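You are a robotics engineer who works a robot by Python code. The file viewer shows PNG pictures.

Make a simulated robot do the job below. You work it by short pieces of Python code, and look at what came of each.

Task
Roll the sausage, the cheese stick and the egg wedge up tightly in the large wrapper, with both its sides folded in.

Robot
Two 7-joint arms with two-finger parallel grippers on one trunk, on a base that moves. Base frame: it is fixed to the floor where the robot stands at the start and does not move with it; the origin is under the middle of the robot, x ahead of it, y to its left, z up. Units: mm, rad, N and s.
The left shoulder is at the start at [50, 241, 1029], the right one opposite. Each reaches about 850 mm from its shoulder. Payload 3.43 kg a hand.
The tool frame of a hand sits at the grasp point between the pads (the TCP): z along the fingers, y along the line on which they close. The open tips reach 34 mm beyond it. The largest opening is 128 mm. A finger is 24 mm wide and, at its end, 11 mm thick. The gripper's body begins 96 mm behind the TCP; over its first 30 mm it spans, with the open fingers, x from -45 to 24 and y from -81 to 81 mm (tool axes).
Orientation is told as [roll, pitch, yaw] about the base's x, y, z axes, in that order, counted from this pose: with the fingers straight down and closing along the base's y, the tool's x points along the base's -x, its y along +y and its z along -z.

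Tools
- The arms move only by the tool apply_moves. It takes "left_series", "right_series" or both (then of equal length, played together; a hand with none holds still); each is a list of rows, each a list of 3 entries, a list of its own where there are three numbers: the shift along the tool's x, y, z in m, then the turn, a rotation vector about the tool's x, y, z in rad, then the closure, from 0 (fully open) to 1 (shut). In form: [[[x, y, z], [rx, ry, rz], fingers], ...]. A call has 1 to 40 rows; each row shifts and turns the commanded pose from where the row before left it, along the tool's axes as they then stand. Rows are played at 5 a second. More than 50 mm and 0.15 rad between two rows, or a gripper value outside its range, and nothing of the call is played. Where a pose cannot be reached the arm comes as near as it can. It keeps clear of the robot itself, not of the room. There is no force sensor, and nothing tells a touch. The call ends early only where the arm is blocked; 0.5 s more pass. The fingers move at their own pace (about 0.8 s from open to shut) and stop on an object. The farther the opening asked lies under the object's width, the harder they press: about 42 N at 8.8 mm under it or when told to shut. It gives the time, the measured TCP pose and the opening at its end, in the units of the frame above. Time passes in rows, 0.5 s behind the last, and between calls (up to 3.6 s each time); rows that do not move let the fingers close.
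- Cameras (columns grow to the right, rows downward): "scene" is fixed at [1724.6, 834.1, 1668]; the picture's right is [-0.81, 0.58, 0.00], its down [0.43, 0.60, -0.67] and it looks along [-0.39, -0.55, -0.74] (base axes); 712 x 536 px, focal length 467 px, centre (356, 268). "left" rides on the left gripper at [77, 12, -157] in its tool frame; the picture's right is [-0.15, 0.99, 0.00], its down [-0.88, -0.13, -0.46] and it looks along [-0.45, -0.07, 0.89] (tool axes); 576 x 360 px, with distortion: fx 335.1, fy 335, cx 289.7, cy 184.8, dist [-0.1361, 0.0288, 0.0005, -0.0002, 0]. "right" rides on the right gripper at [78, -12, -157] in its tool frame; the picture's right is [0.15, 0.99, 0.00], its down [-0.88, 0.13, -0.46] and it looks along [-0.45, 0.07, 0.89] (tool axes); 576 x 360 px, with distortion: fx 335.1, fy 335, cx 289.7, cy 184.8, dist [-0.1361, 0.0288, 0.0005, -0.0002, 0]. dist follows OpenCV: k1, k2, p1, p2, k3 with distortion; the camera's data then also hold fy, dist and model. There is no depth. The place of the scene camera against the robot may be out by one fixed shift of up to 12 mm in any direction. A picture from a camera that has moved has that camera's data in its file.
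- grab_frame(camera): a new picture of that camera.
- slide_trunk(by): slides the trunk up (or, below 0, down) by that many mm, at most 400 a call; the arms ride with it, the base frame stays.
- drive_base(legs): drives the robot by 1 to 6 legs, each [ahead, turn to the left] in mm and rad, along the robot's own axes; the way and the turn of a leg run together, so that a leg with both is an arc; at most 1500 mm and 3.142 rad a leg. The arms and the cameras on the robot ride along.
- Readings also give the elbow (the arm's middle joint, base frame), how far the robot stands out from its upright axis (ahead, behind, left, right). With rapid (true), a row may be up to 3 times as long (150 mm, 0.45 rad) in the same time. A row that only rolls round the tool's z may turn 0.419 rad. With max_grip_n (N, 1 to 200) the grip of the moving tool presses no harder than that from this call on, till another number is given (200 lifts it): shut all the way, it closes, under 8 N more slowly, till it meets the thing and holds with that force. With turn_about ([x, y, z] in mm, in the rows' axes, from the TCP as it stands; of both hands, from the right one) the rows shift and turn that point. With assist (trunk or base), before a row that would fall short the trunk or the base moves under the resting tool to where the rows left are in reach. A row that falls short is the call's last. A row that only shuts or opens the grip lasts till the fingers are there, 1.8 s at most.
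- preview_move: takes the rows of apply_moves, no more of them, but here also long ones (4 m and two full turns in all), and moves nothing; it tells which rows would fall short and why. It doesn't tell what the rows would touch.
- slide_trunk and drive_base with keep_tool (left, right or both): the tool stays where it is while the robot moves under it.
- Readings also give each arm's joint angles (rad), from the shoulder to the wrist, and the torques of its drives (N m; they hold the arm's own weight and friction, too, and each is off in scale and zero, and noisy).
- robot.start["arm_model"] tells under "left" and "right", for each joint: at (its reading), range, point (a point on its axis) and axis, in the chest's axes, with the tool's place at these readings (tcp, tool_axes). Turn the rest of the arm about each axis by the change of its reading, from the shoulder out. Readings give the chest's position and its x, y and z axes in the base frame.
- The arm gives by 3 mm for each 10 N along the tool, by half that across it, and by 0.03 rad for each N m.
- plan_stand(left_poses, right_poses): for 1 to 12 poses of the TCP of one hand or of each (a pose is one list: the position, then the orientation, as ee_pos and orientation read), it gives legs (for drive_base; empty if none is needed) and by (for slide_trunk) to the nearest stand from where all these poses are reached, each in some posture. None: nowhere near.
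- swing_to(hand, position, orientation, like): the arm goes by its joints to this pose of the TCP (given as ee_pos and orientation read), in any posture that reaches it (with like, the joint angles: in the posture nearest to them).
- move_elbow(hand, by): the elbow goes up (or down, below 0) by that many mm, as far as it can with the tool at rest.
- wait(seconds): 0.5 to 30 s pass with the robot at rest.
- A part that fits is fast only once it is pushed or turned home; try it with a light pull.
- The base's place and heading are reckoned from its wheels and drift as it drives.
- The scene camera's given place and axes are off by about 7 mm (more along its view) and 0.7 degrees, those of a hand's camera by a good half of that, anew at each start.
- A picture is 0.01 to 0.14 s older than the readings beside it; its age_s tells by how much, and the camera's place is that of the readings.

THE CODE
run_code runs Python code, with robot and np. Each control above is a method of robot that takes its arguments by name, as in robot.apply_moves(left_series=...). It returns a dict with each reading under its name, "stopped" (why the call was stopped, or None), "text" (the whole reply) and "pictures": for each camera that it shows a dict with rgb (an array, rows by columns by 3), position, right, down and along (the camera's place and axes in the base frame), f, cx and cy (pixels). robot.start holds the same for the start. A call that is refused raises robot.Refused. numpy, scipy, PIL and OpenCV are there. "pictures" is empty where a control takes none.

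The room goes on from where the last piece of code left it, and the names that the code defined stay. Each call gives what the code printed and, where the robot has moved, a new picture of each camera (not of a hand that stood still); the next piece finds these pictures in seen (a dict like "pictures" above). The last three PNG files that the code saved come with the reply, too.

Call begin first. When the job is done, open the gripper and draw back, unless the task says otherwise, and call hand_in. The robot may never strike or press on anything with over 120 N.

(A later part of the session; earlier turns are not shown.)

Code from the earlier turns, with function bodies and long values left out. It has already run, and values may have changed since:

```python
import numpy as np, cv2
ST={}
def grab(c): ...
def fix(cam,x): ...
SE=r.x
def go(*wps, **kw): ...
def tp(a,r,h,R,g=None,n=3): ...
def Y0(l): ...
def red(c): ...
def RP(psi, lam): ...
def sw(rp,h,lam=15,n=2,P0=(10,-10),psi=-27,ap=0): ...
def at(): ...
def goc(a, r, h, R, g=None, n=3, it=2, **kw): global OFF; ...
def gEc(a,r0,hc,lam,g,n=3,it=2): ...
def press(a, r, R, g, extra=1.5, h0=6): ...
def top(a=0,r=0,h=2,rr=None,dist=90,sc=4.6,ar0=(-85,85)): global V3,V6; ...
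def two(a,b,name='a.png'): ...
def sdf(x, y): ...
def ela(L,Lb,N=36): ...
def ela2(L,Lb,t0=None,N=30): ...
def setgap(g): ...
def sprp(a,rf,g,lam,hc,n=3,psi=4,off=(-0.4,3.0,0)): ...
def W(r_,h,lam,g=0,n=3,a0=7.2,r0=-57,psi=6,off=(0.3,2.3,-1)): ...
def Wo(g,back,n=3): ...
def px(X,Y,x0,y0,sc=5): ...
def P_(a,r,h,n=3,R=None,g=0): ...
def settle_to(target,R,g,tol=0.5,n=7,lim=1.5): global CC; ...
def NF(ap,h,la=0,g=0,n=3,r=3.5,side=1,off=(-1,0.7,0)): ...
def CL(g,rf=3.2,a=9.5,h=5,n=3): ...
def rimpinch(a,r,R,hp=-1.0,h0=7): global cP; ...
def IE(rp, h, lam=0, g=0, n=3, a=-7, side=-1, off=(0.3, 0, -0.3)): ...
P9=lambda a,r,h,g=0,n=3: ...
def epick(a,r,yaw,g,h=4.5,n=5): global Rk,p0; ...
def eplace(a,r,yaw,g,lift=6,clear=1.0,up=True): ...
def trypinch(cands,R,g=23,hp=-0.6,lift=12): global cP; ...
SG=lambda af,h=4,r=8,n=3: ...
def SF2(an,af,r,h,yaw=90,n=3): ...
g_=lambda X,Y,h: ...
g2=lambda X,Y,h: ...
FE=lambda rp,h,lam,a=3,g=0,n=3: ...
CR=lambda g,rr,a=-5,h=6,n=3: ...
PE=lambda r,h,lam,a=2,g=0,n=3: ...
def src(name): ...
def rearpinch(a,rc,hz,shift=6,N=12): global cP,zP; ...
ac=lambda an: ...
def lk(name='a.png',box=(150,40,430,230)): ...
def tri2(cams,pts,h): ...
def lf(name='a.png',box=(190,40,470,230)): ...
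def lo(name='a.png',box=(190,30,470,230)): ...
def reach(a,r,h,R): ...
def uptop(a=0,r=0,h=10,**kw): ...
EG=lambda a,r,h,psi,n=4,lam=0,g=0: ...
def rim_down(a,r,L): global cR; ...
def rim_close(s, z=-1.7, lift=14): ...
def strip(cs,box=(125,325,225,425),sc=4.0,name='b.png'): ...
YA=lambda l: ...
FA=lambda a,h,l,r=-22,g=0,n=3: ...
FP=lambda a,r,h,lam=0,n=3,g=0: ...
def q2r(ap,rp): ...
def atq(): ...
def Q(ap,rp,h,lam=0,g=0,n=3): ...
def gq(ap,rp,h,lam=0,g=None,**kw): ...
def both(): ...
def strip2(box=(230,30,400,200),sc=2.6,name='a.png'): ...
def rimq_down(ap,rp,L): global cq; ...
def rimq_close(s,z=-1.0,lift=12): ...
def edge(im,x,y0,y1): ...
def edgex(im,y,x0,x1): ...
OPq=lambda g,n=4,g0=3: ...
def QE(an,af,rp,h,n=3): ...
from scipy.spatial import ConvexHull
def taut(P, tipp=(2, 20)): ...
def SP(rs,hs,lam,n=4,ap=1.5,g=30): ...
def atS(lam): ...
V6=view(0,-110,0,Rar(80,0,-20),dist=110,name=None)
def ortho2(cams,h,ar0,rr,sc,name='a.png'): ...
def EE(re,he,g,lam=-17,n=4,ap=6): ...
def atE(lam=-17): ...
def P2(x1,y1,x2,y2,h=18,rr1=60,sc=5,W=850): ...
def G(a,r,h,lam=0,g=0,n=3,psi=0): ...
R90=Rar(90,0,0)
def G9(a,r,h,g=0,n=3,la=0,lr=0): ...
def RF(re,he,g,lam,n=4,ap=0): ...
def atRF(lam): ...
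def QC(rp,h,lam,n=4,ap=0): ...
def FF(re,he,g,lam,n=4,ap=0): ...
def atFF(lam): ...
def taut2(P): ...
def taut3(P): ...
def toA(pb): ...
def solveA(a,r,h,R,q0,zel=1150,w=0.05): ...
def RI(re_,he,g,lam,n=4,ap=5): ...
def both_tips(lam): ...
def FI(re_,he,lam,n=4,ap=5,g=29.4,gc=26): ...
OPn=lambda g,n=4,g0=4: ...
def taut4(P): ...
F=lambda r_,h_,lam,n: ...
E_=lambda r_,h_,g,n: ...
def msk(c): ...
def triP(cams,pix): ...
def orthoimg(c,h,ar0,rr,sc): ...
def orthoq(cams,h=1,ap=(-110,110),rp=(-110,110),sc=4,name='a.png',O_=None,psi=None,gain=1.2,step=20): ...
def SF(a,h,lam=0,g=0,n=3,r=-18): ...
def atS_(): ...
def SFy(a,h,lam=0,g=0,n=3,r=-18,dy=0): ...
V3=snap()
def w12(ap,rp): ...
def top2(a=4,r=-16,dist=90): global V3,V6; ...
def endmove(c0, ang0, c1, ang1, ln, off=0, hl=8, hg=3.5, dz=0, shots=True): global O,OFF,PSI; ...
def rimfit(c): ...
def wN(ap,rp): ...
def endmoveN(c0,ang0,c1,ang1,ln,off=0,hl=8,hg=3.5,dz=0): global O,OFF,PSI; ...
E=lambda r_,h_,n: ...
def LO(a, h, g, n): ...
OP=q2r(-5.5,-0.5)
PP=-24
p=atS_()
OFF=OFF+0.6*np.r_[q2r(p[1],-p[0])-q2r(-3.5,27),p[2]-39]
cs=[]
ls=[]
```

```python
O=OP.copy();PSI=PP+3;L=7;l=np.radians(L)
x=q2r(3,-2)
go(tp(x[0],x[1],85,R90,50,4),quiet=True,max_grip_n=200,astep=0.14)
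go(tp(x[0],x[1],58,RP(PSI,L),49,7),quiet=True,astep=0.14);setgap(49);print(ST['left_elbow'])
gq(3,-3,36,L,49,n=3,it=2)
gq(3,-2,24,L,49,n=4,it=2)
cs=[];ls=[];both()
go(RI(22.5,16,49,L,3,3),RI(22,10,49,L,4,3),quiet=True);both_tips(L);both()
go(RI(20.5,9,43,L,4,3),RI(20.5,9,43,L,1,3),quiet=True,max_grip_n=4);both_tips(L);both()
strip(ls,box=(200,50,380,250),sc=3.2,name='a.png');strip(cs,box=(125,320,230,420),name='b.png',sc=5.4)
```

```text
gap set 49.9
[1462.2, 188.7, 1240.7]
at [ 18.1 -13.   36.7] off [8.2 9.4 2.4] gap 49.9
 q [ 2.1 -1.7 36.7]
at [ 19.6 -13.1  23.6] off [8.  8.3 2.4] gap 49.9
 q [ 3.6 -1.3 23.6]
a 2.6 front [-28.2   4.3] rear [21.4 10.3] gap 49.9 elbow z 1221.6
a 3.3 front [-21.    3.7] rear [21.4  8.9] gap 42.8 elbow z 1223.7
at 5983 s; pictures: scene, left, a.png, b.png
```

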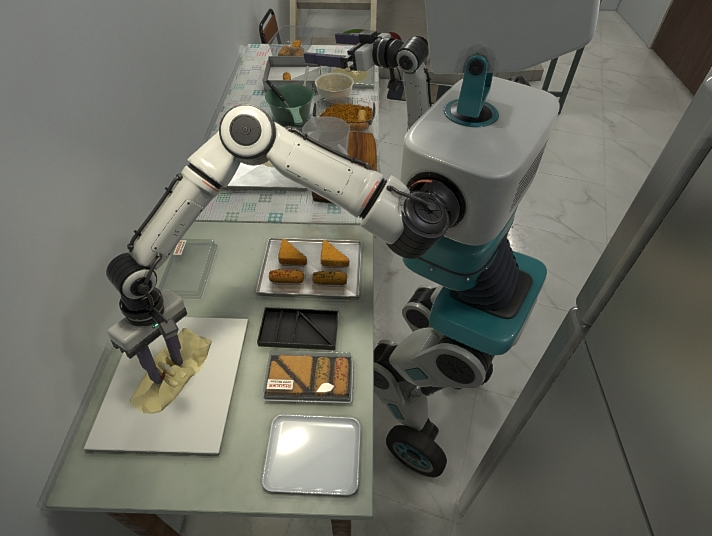

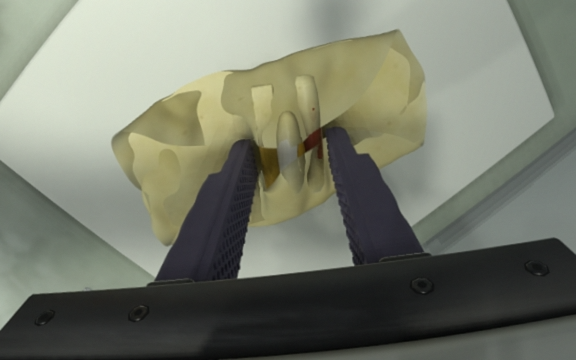

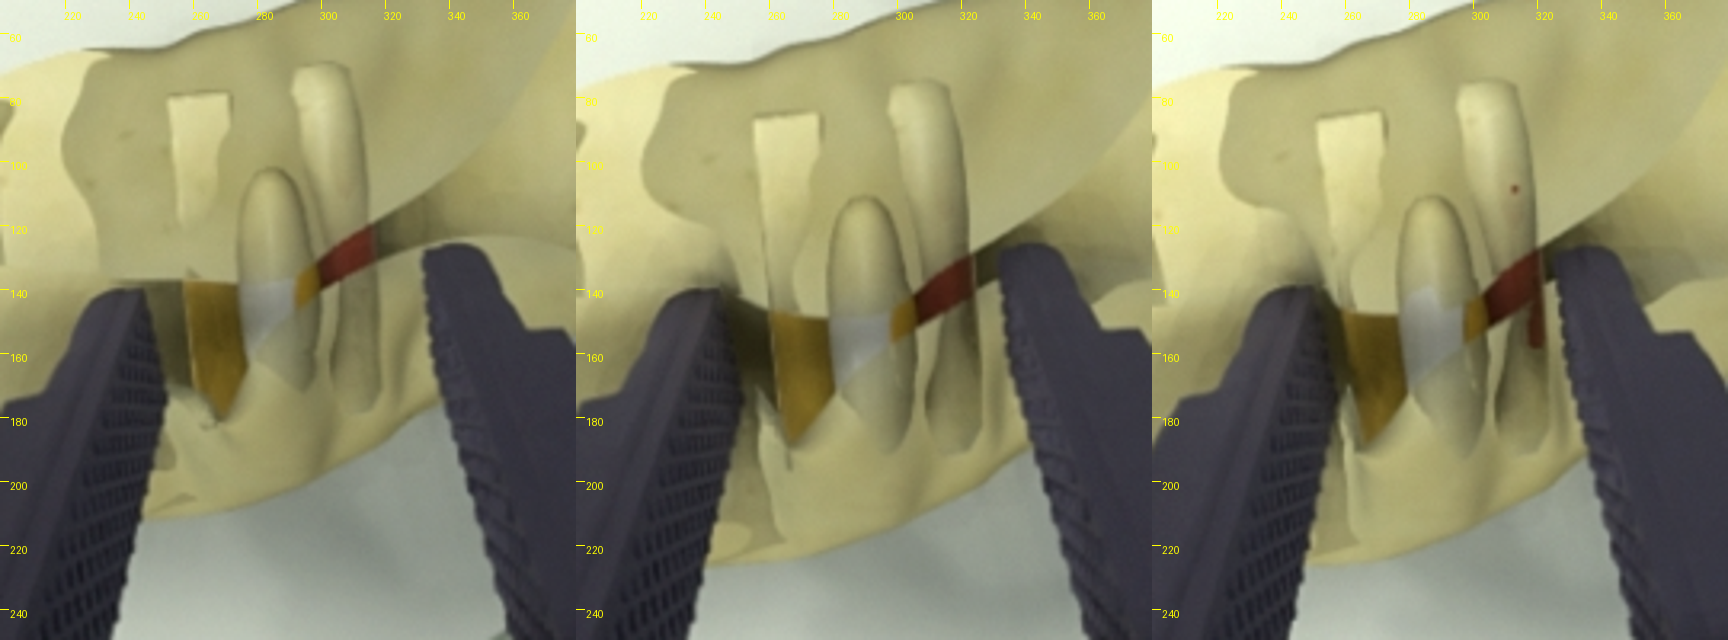

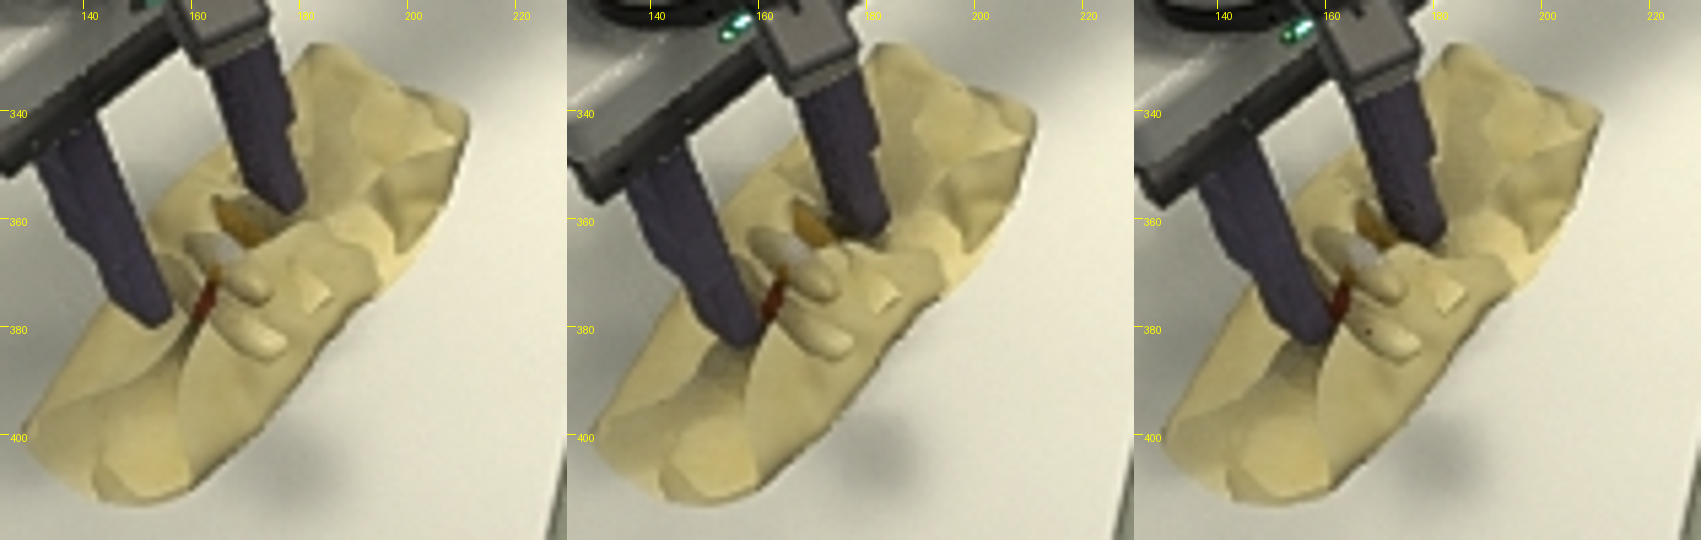

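```python
cs=[];ls=[]
def rotO(dpsi,ap,rp):
    # turn the working frame about its point (ap,rp)
    global O,PSI
    x=q2r(ap,rp);PSI+=dpsi;O=O+x-q2r(ap,rp)
rotO(2,0,11)
go(RI(19.3,8.8,37,L,4,3),RI(19.3,8.8,37,L,1,3),quiet=True,max_grip_n=4);both_tips(L);both()
rotO(2,0,11)
go(RI(19.3,8.8,32,L,4,3),RI(19.3,8.8,32,L,2,3),quiet=True,max_grip_n=4);both_tips(L);both()
strip(ls,box=(200,50,380,250),sc=4,name='a.png');strip(cs,box=(125,320,230,420),name='b.png',sc=6.4);print(O,PSI)
```

```text
a 2.6 front [-17.9   4.6] rear [18.5  9. ] gap 36.7 elbow z 1222.4
a 1.6 front [-13.    4.2] rear [18.6  8. ] gap 31.9 elbow z 1213.8
[ 17.46 -10.86] -17
at 5988 s; pictures: scene, left, a.png, b.png
```

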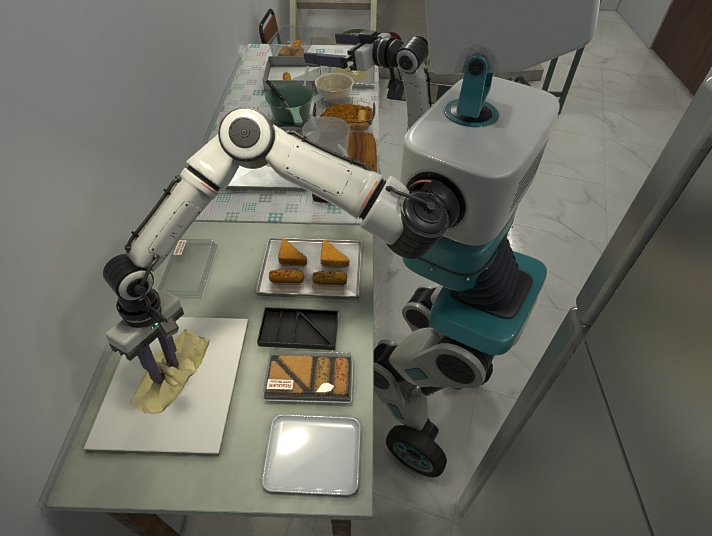

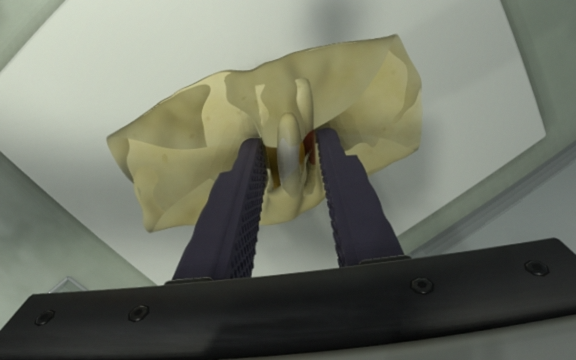

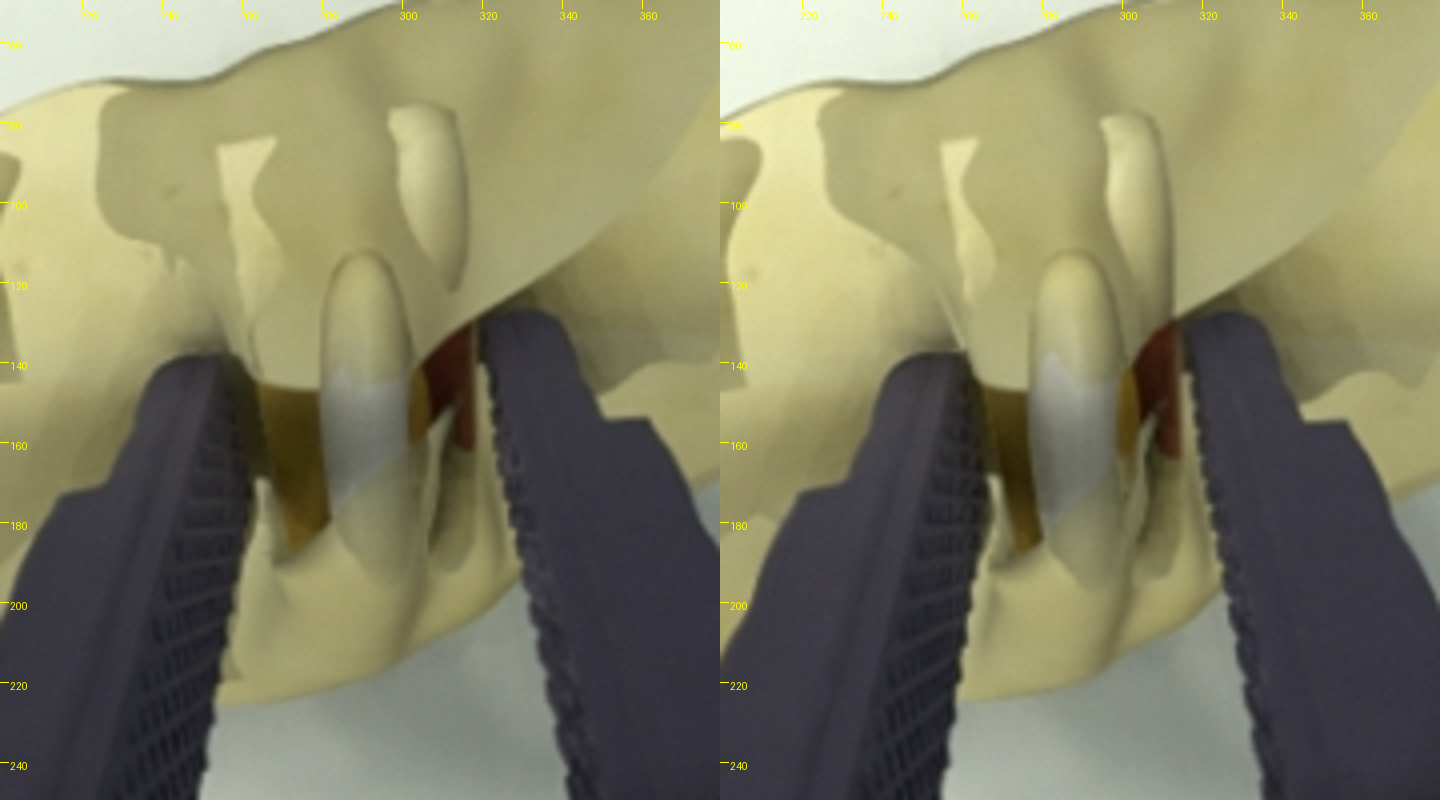

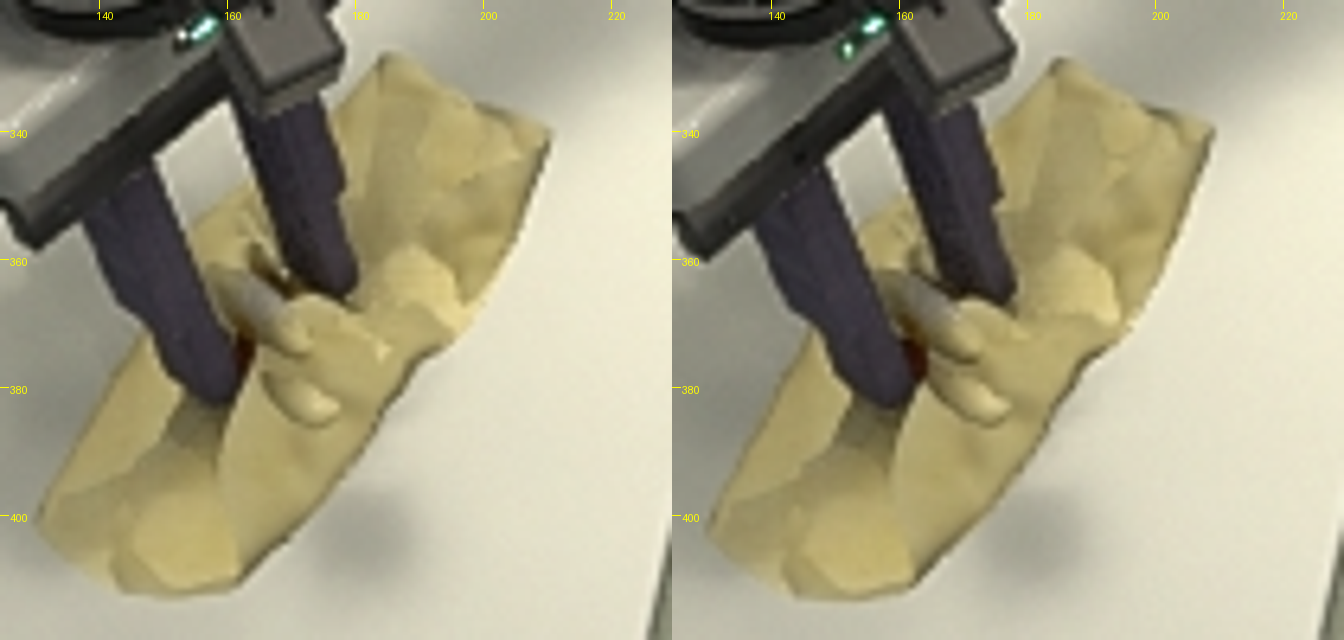

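```python
cs=[];ls=[]
go(RI(19,8.8,28,L,4,3),RI(19,8.8,28,L,3,3),quiet=True,max_grip_n=4);both_tips(L);both()
go(RI(21,9.5,34,L,3,3),RI(22,10.5,38,L,3,3),quiet=True,max_grip_n=20);both_tips(L);both()
go(RI(22,22,40,L,3,3),RI(20,50,40,L,4,3),quiet=True);both()
strip(ls,box=(200,50,380,250),sc=3.2,name='b.png');strip(cs,box=(125,320,230,420),name='c.png',sc=5.4)
OP=O.copy();PP=PSI
top2(15,-5);orthoq([V3,V6],h=12,ap=(-85,85),rp=(-110,95),sc=4.6,psi=PP,O_=OP)
```

```text
a 4.1 front [-9.4  5.1] rear [18.8  8.5] gap 28.4 elbow z 1213.8
a 3.2 front [-15.7   5.6] rear [19.5 10. ] gap 35.5 elbow z 1216.6
at 6010 s; pictures: scene, left, b.png, c.png, a.png
```

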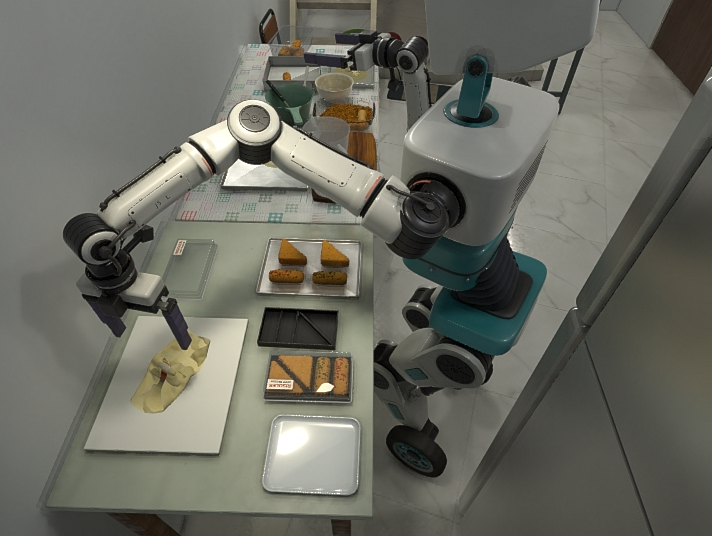

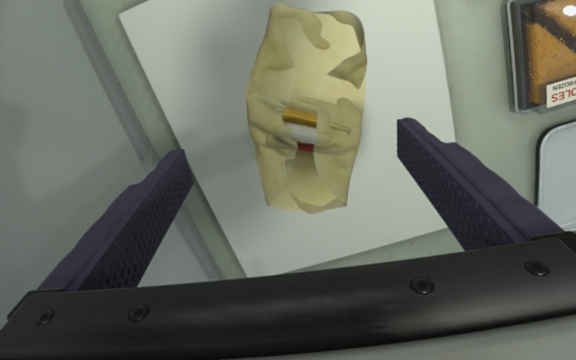

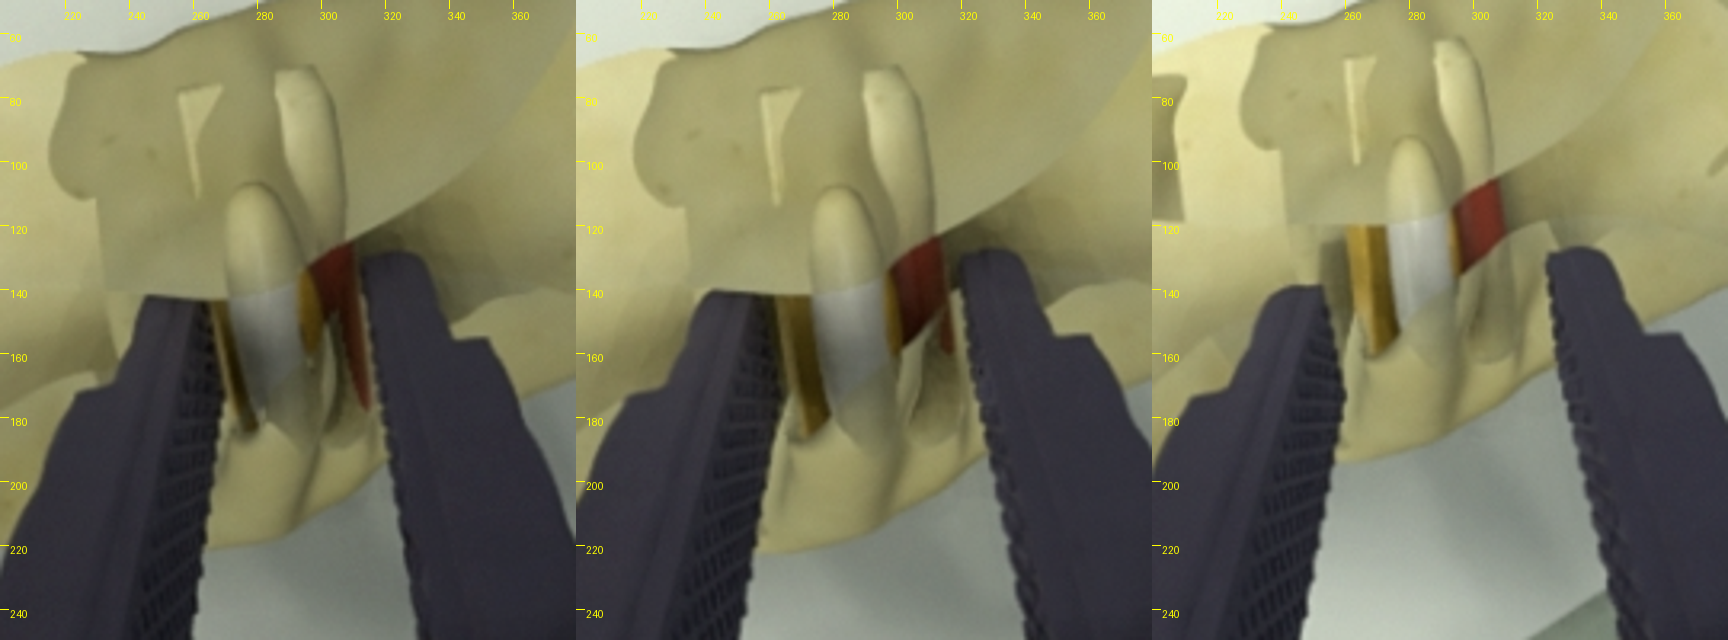

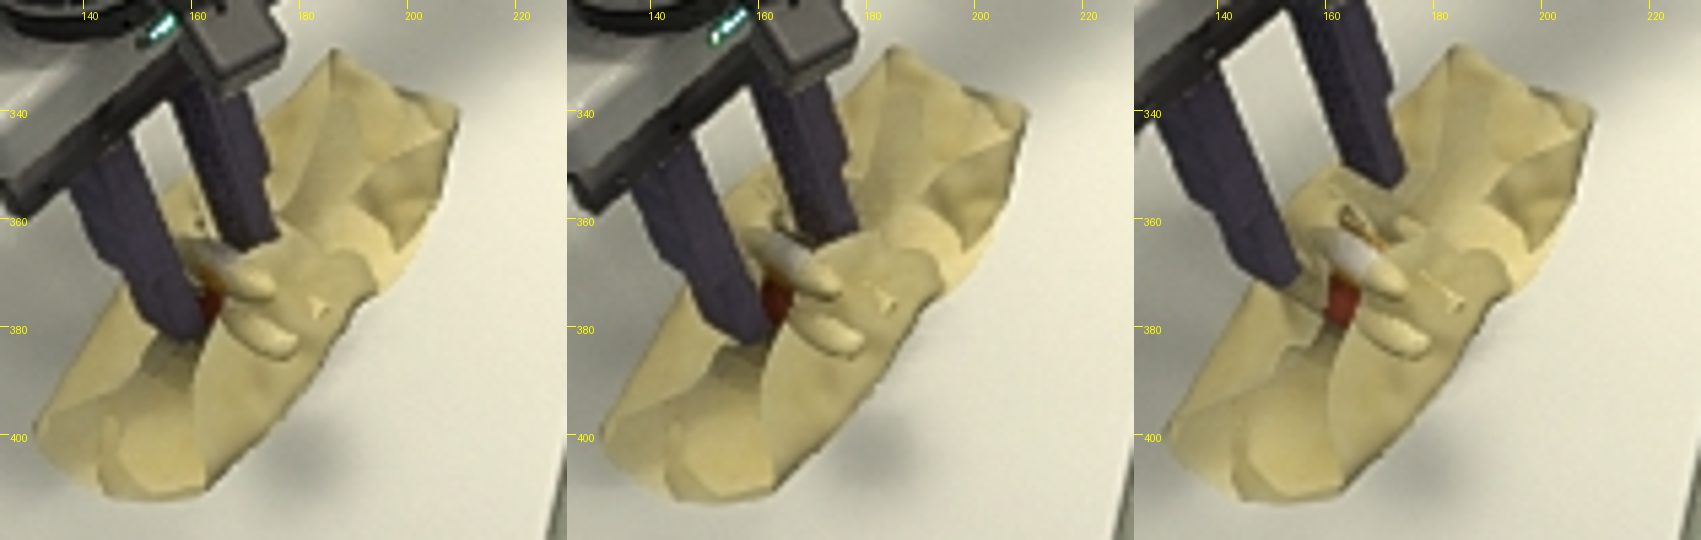

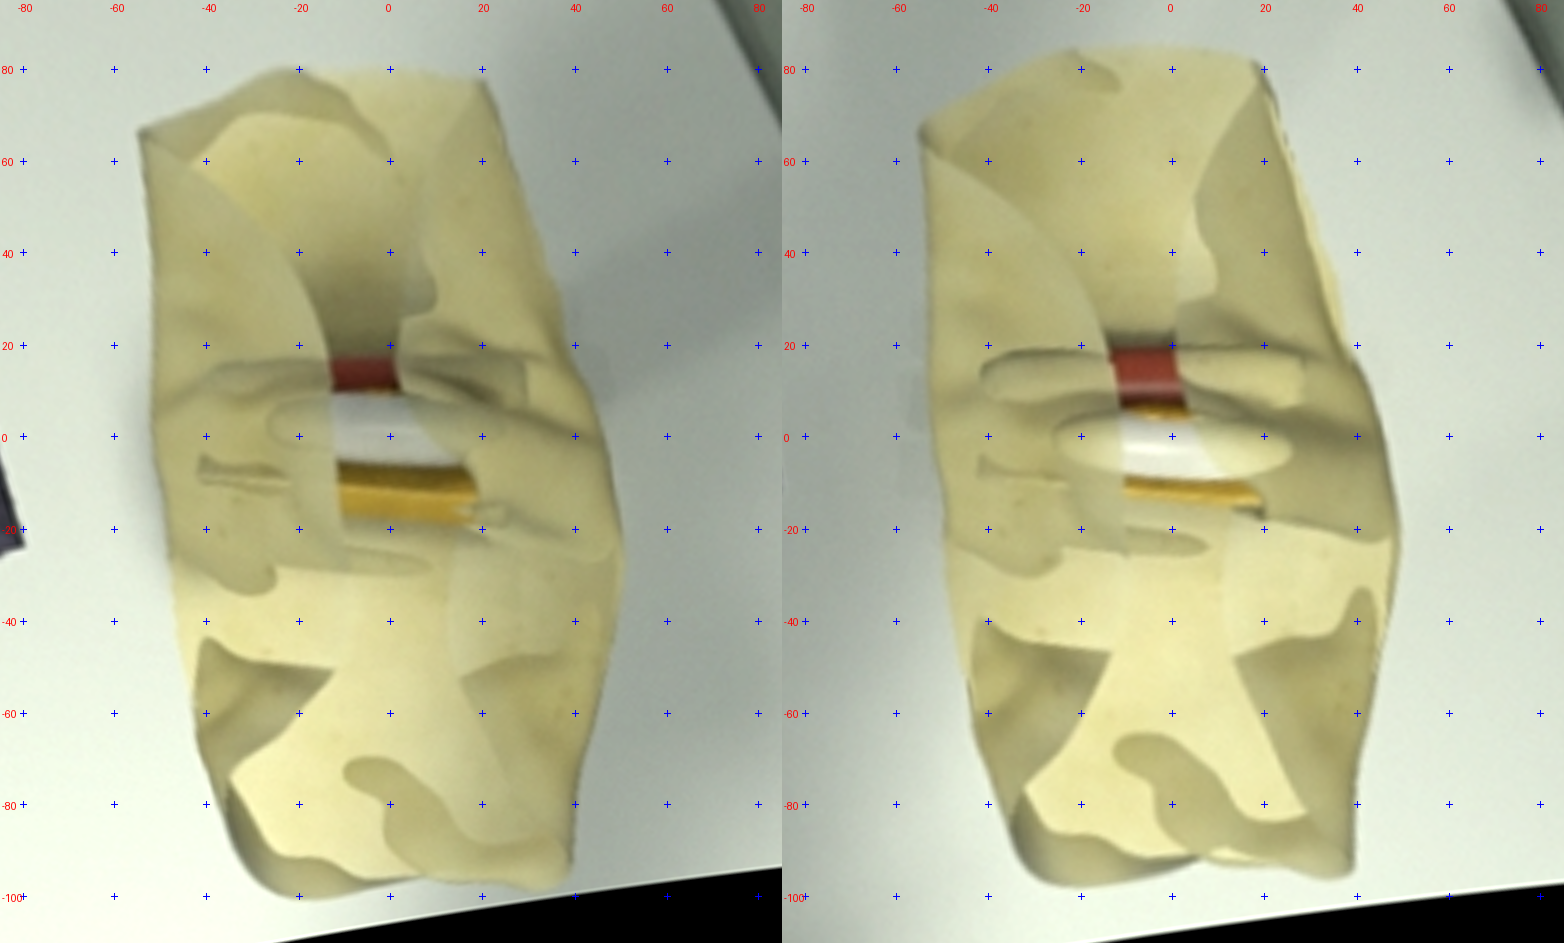

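```python
O=OP.copy();PSI=PP
orthoq([V3,V6,fix(grab('scene'),SE)],h=1.3,ap=(-60,40),rp=(40,100),sc=6,psi=PP,O_=OP,step=10,name='c.png')
HQ=[(11.5,0.6),(17,2.5),(20.5,8),(19,15),(4,27.5),(-1.5,29.5),(-7,27.5),(-16,14),(-16,0.6)]
def taut5(P):
    pts=np.array(HQ+[P],float)
    v=list(ConvexHull(pts).vertices);s=v.index(0);L_=0;i=s
    while v[i%len(v)]!=len(pts)-1:
        L_+=np.linalg.norm(pts[v[(i+1)%len(v)]]-pts[v[i%len(v)]]);i+=1
    return L_
arc=[(68,19),(60,34),(48,47),(33,55),(17,57),(3,53),(-8,46),(-15,38),(-19,31),(-20,25)]
print([round(float(taut5(p)),1) for p in arc])
x=q2r(-9,82)
go(tp(x[0],x[1],85,R90,24,4),quiet=True,max_grip_n=200,astep=0.14)
go(tp(x[0],x[1],55,RP(PSI,-3),24,6),quiet=True,astep=0.14)
rimq_down(-9,84.5-2.5,-3)
cs=[];ls=[];both();print(ST['left_elbow'])
strip(ls,box=(200,60,400,230),sc=4,name='a.png')
```

```text
[59.4, 59.1, 60.1, 61.0, 61.5, 60.7, 60.6, 60.7, 62.4, 63.9]
gap set 23.9
at [32.4 69.8 17.7] off [7.6 7.9 2.1] gap 23.9
 q [-9.3 81.5 17.7]
at [34.  69.2  7.9] off [9.5 7.6 2.1] gap 23.9
 q [-7.6 81.4  7.9]
[1559.8, 250.2, 1170.2]
at 6018 s; pictures: scene, left, c.png, a.png
```

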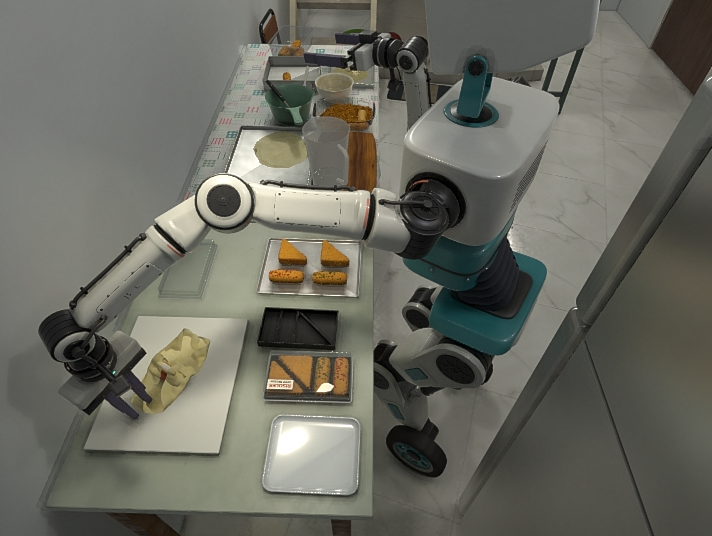

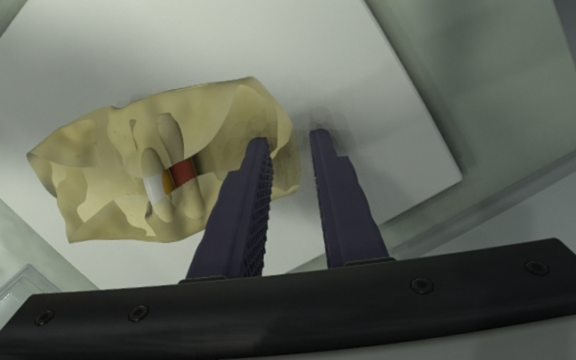

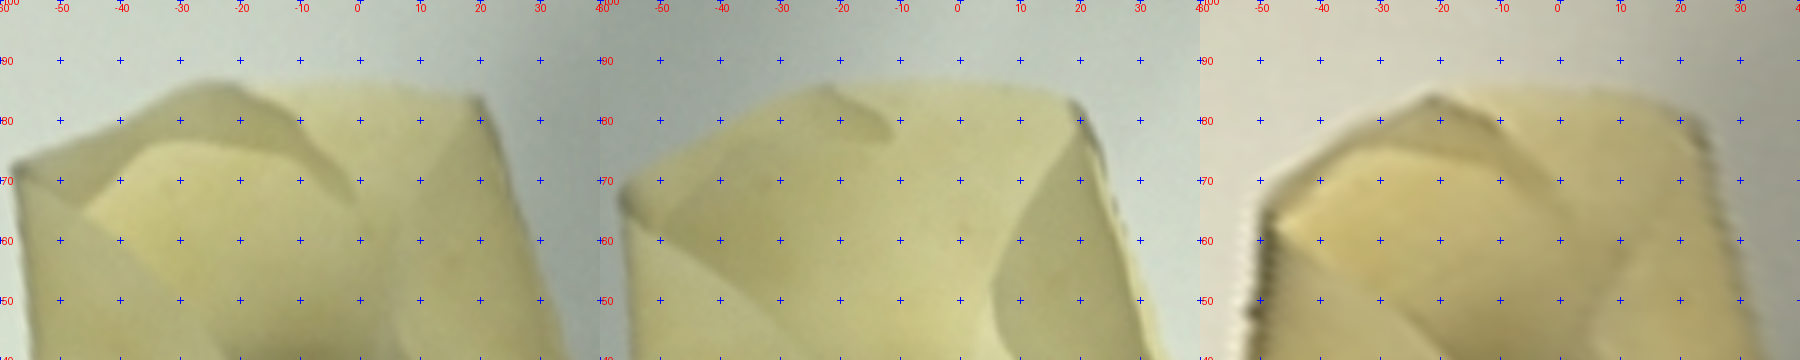

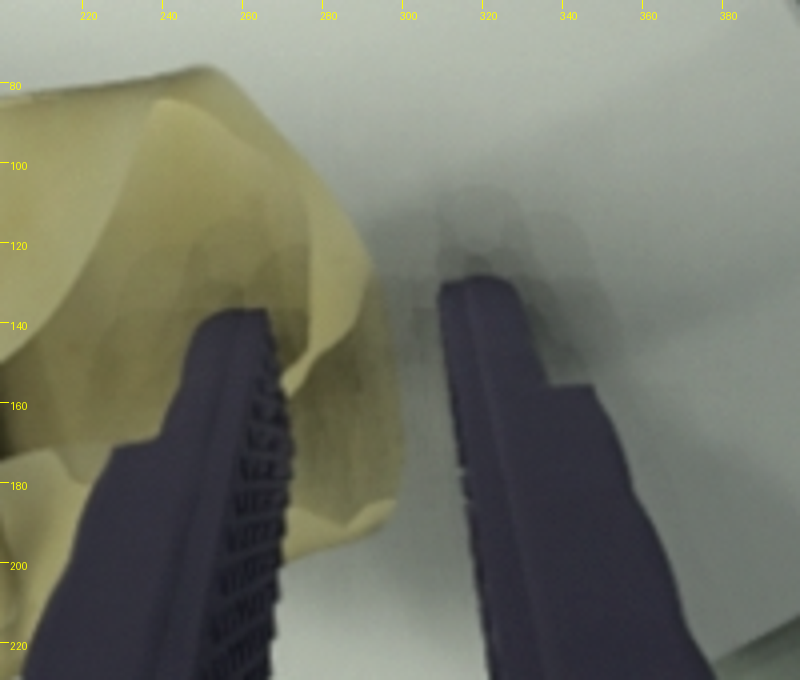

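```python
gq(-9,83.7,7,-3,23,n=3,it=1);cq=(-9,83.7)
cs=[];ls=[]
rimq_close(-1,z=-2);both()
if ST['left_finger_gap']>1.1:
    go(Q(-9,68,20,2),Q(-9,60,34,6),Q(-8.5,48,47,10),Q(-8,33,55,14),quiet=True,max_grip_n=15);p=atq();print(p,ST['left_finger_gap']);both()
    OFF=OFF+0.6*np.r_[q2r(p[0],p[1])-q2r(-8,33),p[2]-55]
    go(Q(-7.5,17,57,18),Q(-7,3,53,22),quiet=True);print(atq(),ST['left_finger_gap']);both()
strip(ls,box=(170,40,390,250),sc=2.7,name='a.png');strip(cs,box=(115,320,225,425),name='b.png',sc=5.2);print(ST['left_elbow'])
```

```text
at [31.4 72.1  6.8] off [7.5 7.8 1.9] gap 23.9
 q [-10.9  83.4   6.8]
down [-8.7 84.3  0.9]
shut [-8.3 76.6  0.8] 1.8
up [-9.3 73.3 12.3] 1.8
[-7.4 34.  55.6] 1.5
[-6.7  3.9 53.9] 1.5
[1397.9, 148.2, 1223.9]
at 6032 s; pictures: scene, left, a.png, b.png
```

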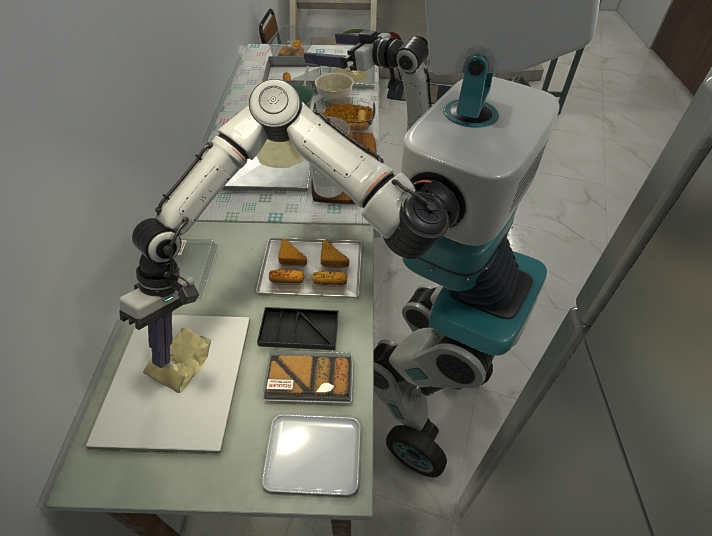

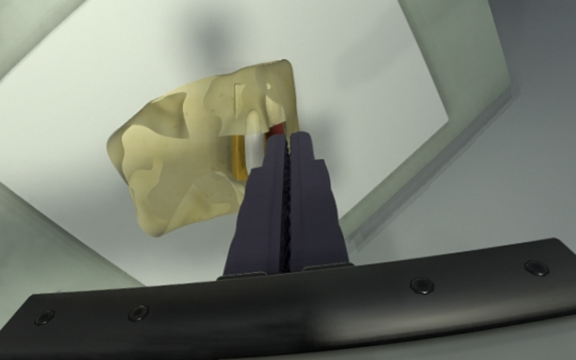

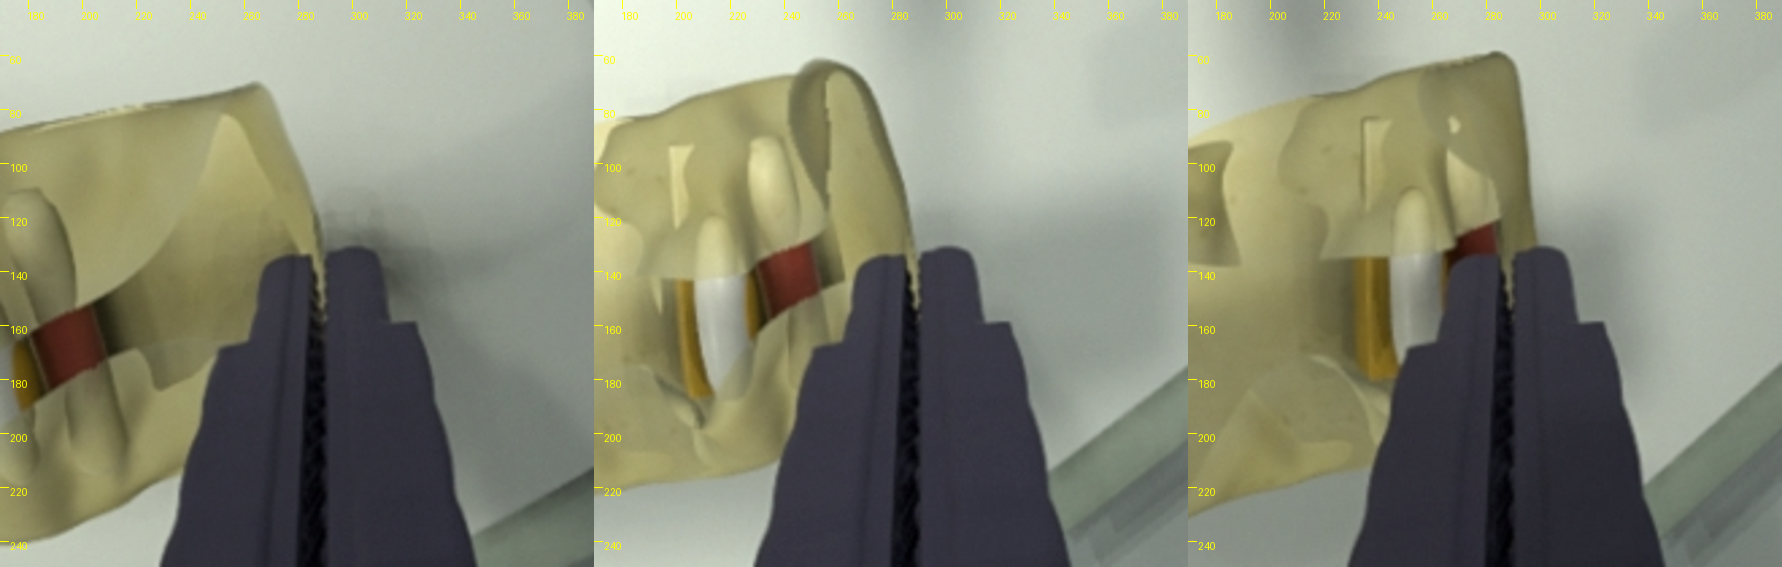

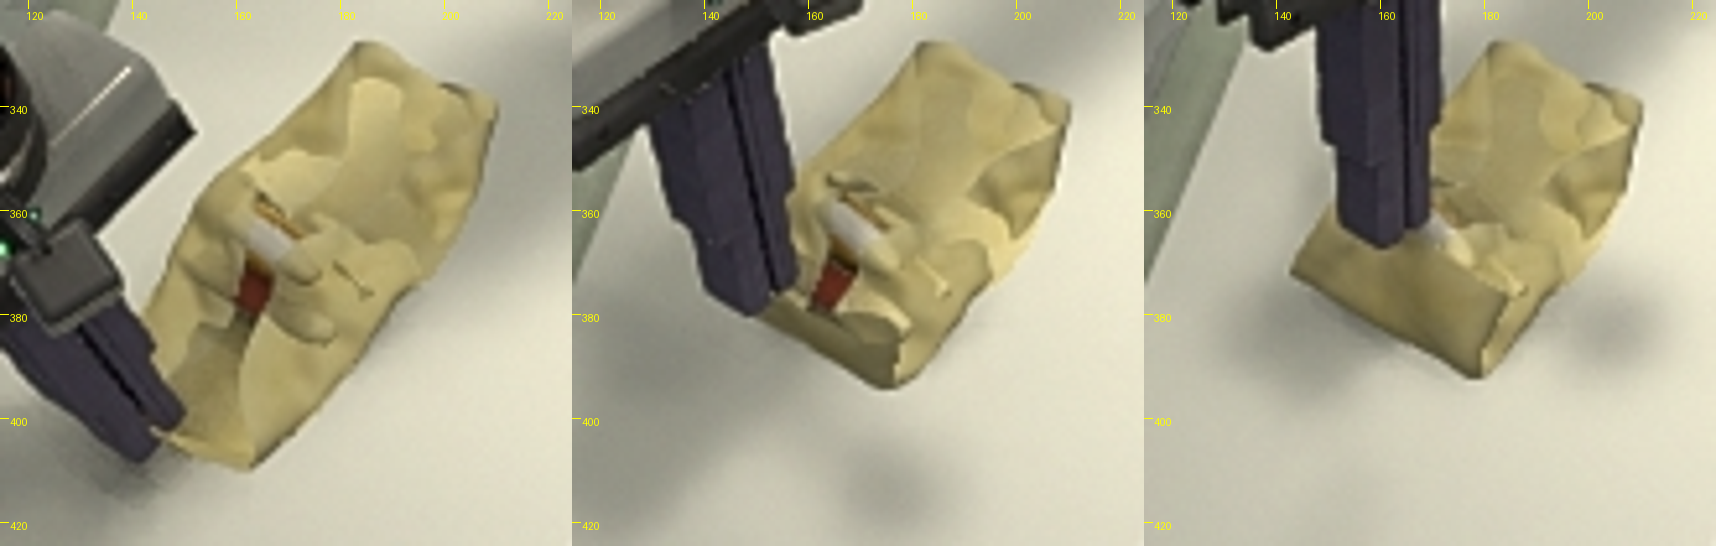

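```python
cs=[];ls=[]
p=atq();OFF=OFF+0.5*np.r_[q2r(p[0],p[1])-q2r(-7,3),p[2]-53]
go(Q(-6,-8,46,24),Q(-5.5,-16,38.5,26),quiet=True);print(atq(),ST['left_finger_gap']);both()
go(Q(-5,-21,31,27),quiet=True);print(atq(),ST['left_finger_gap']);both()
strip(ls,box=(190,40,390,250),sc=3.7,name='a.png');strip(cs,box=(130,320,225,410),name='b.png',sc=7.5);print(ST['left_elbow'])
```

```text
[ -5.  -15.3  39.6] 1.5
[ -5.4 -21.   31.2] 1.5
[1358.1, 130.0, 1204.3]
at 6035 s; pictures: scene, left, a.png, b.png
```

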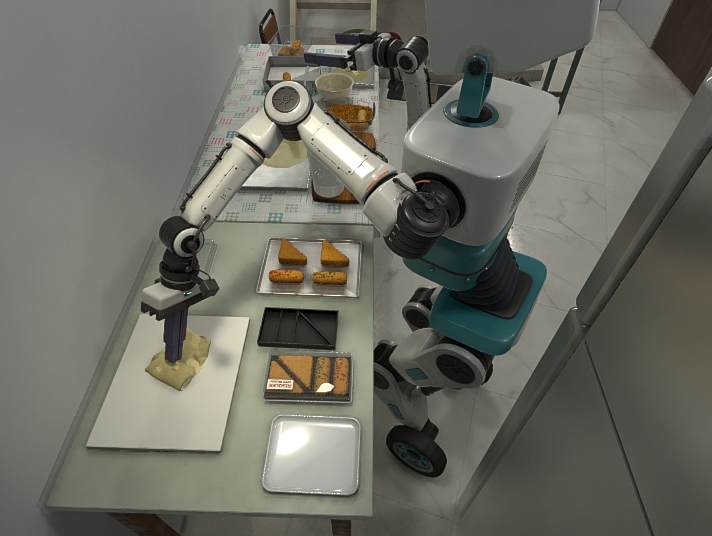

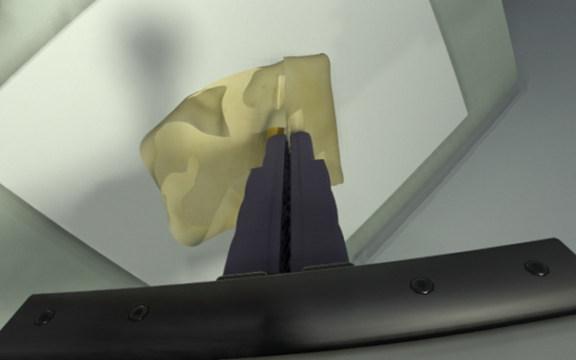

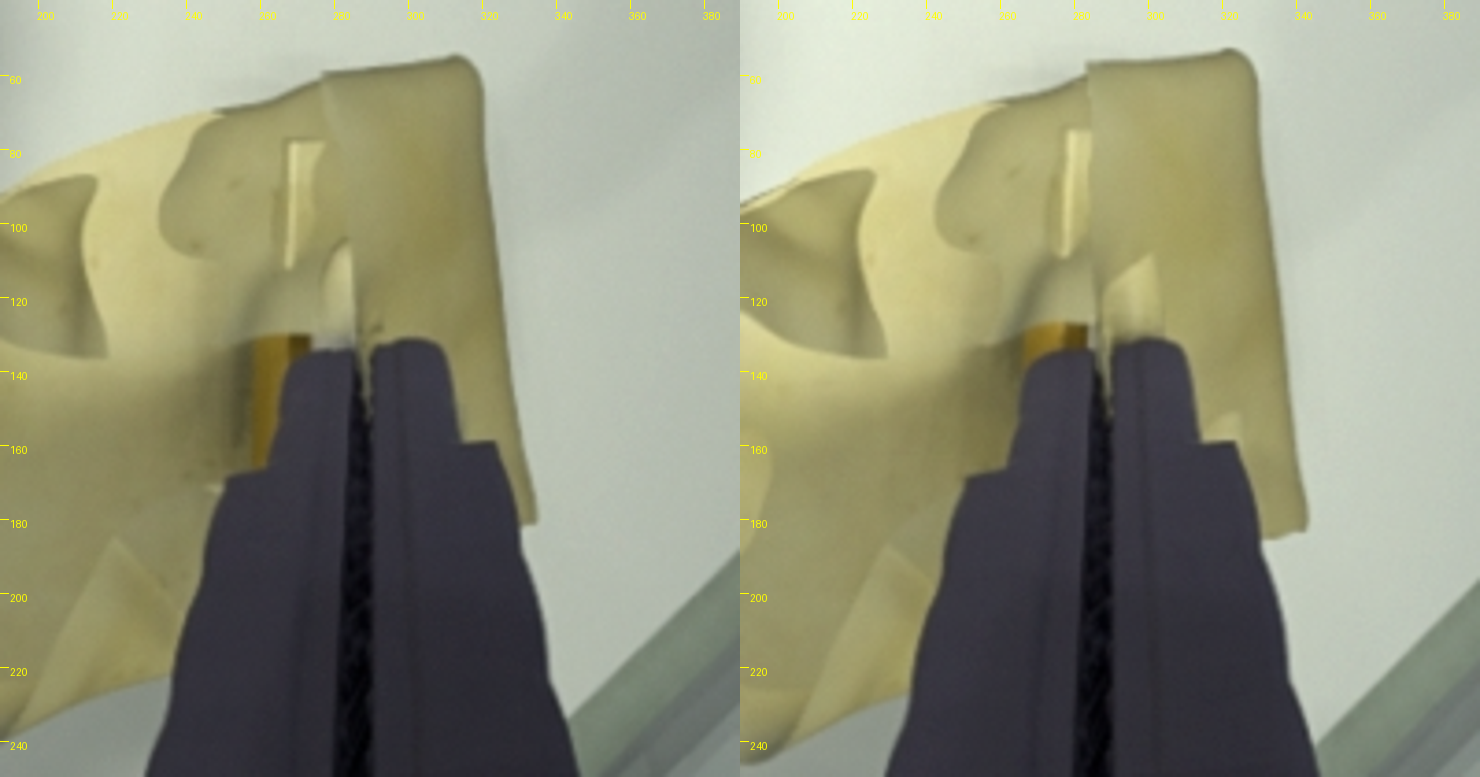

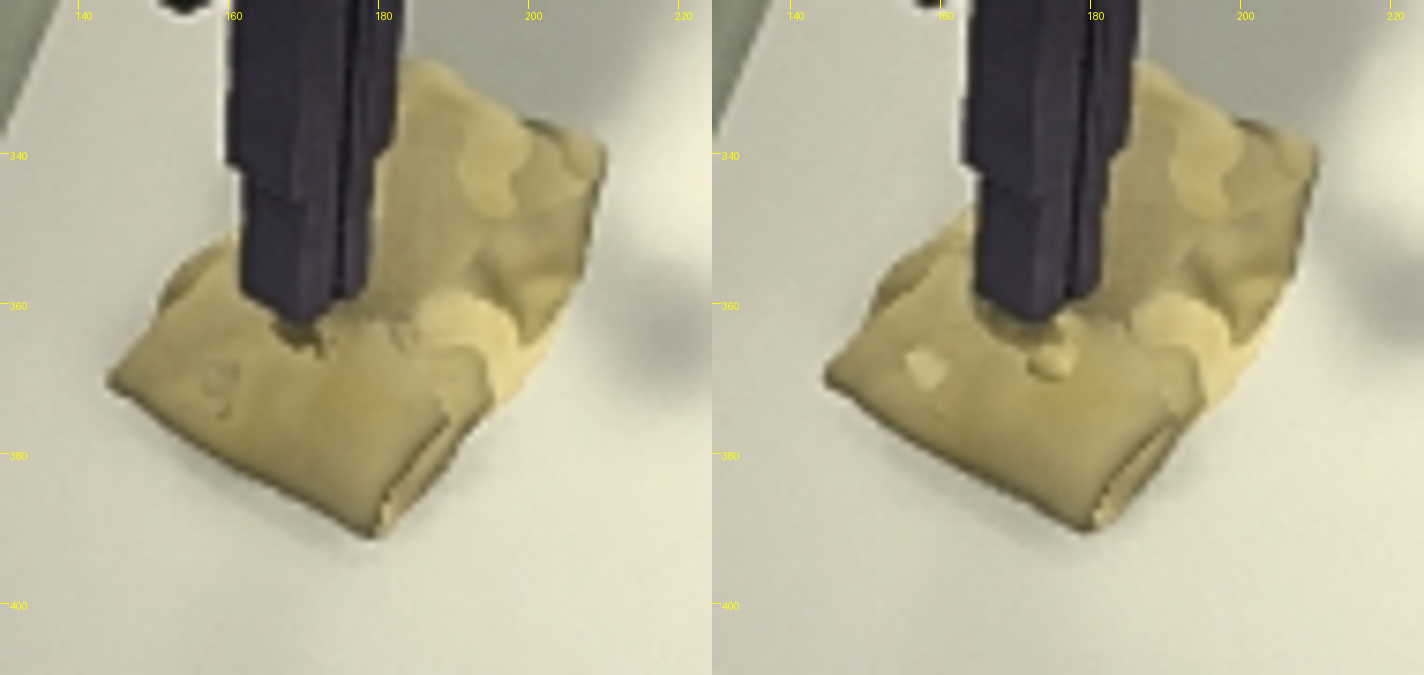

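```python
c0=cs[-1];l0=ls[-1];cs=[c0];ls=[l0]
go(Q(-5,-25,25,27),quiet=True);print(atq(),ST['left_finger_gap']);both()
go(Q(-5,-28,20,27),quiet=True);print(atq(),ST['left_finger_gap']);both()
strip(ls,box=(200,40,380,230),sc=3.3,name='a.png')
orthoq(cs,h=12,ap=(-65,55),rp=(-50,45),sc=5,psi=PP,O_=OP,step=10,name='b.png')
orthoq(ls,h=14,ap=(-65,55),rp=(-50,45),sc=5,psi=PP,O_=OP,step=10,name='c.png')
```

```text
[ -4.6 -24.1  25.6] 1.5
[ -5.3 -28.4  19.2] 1.5
at 6039 s; pictures: scene, left, a.png, b.png, c.png
```

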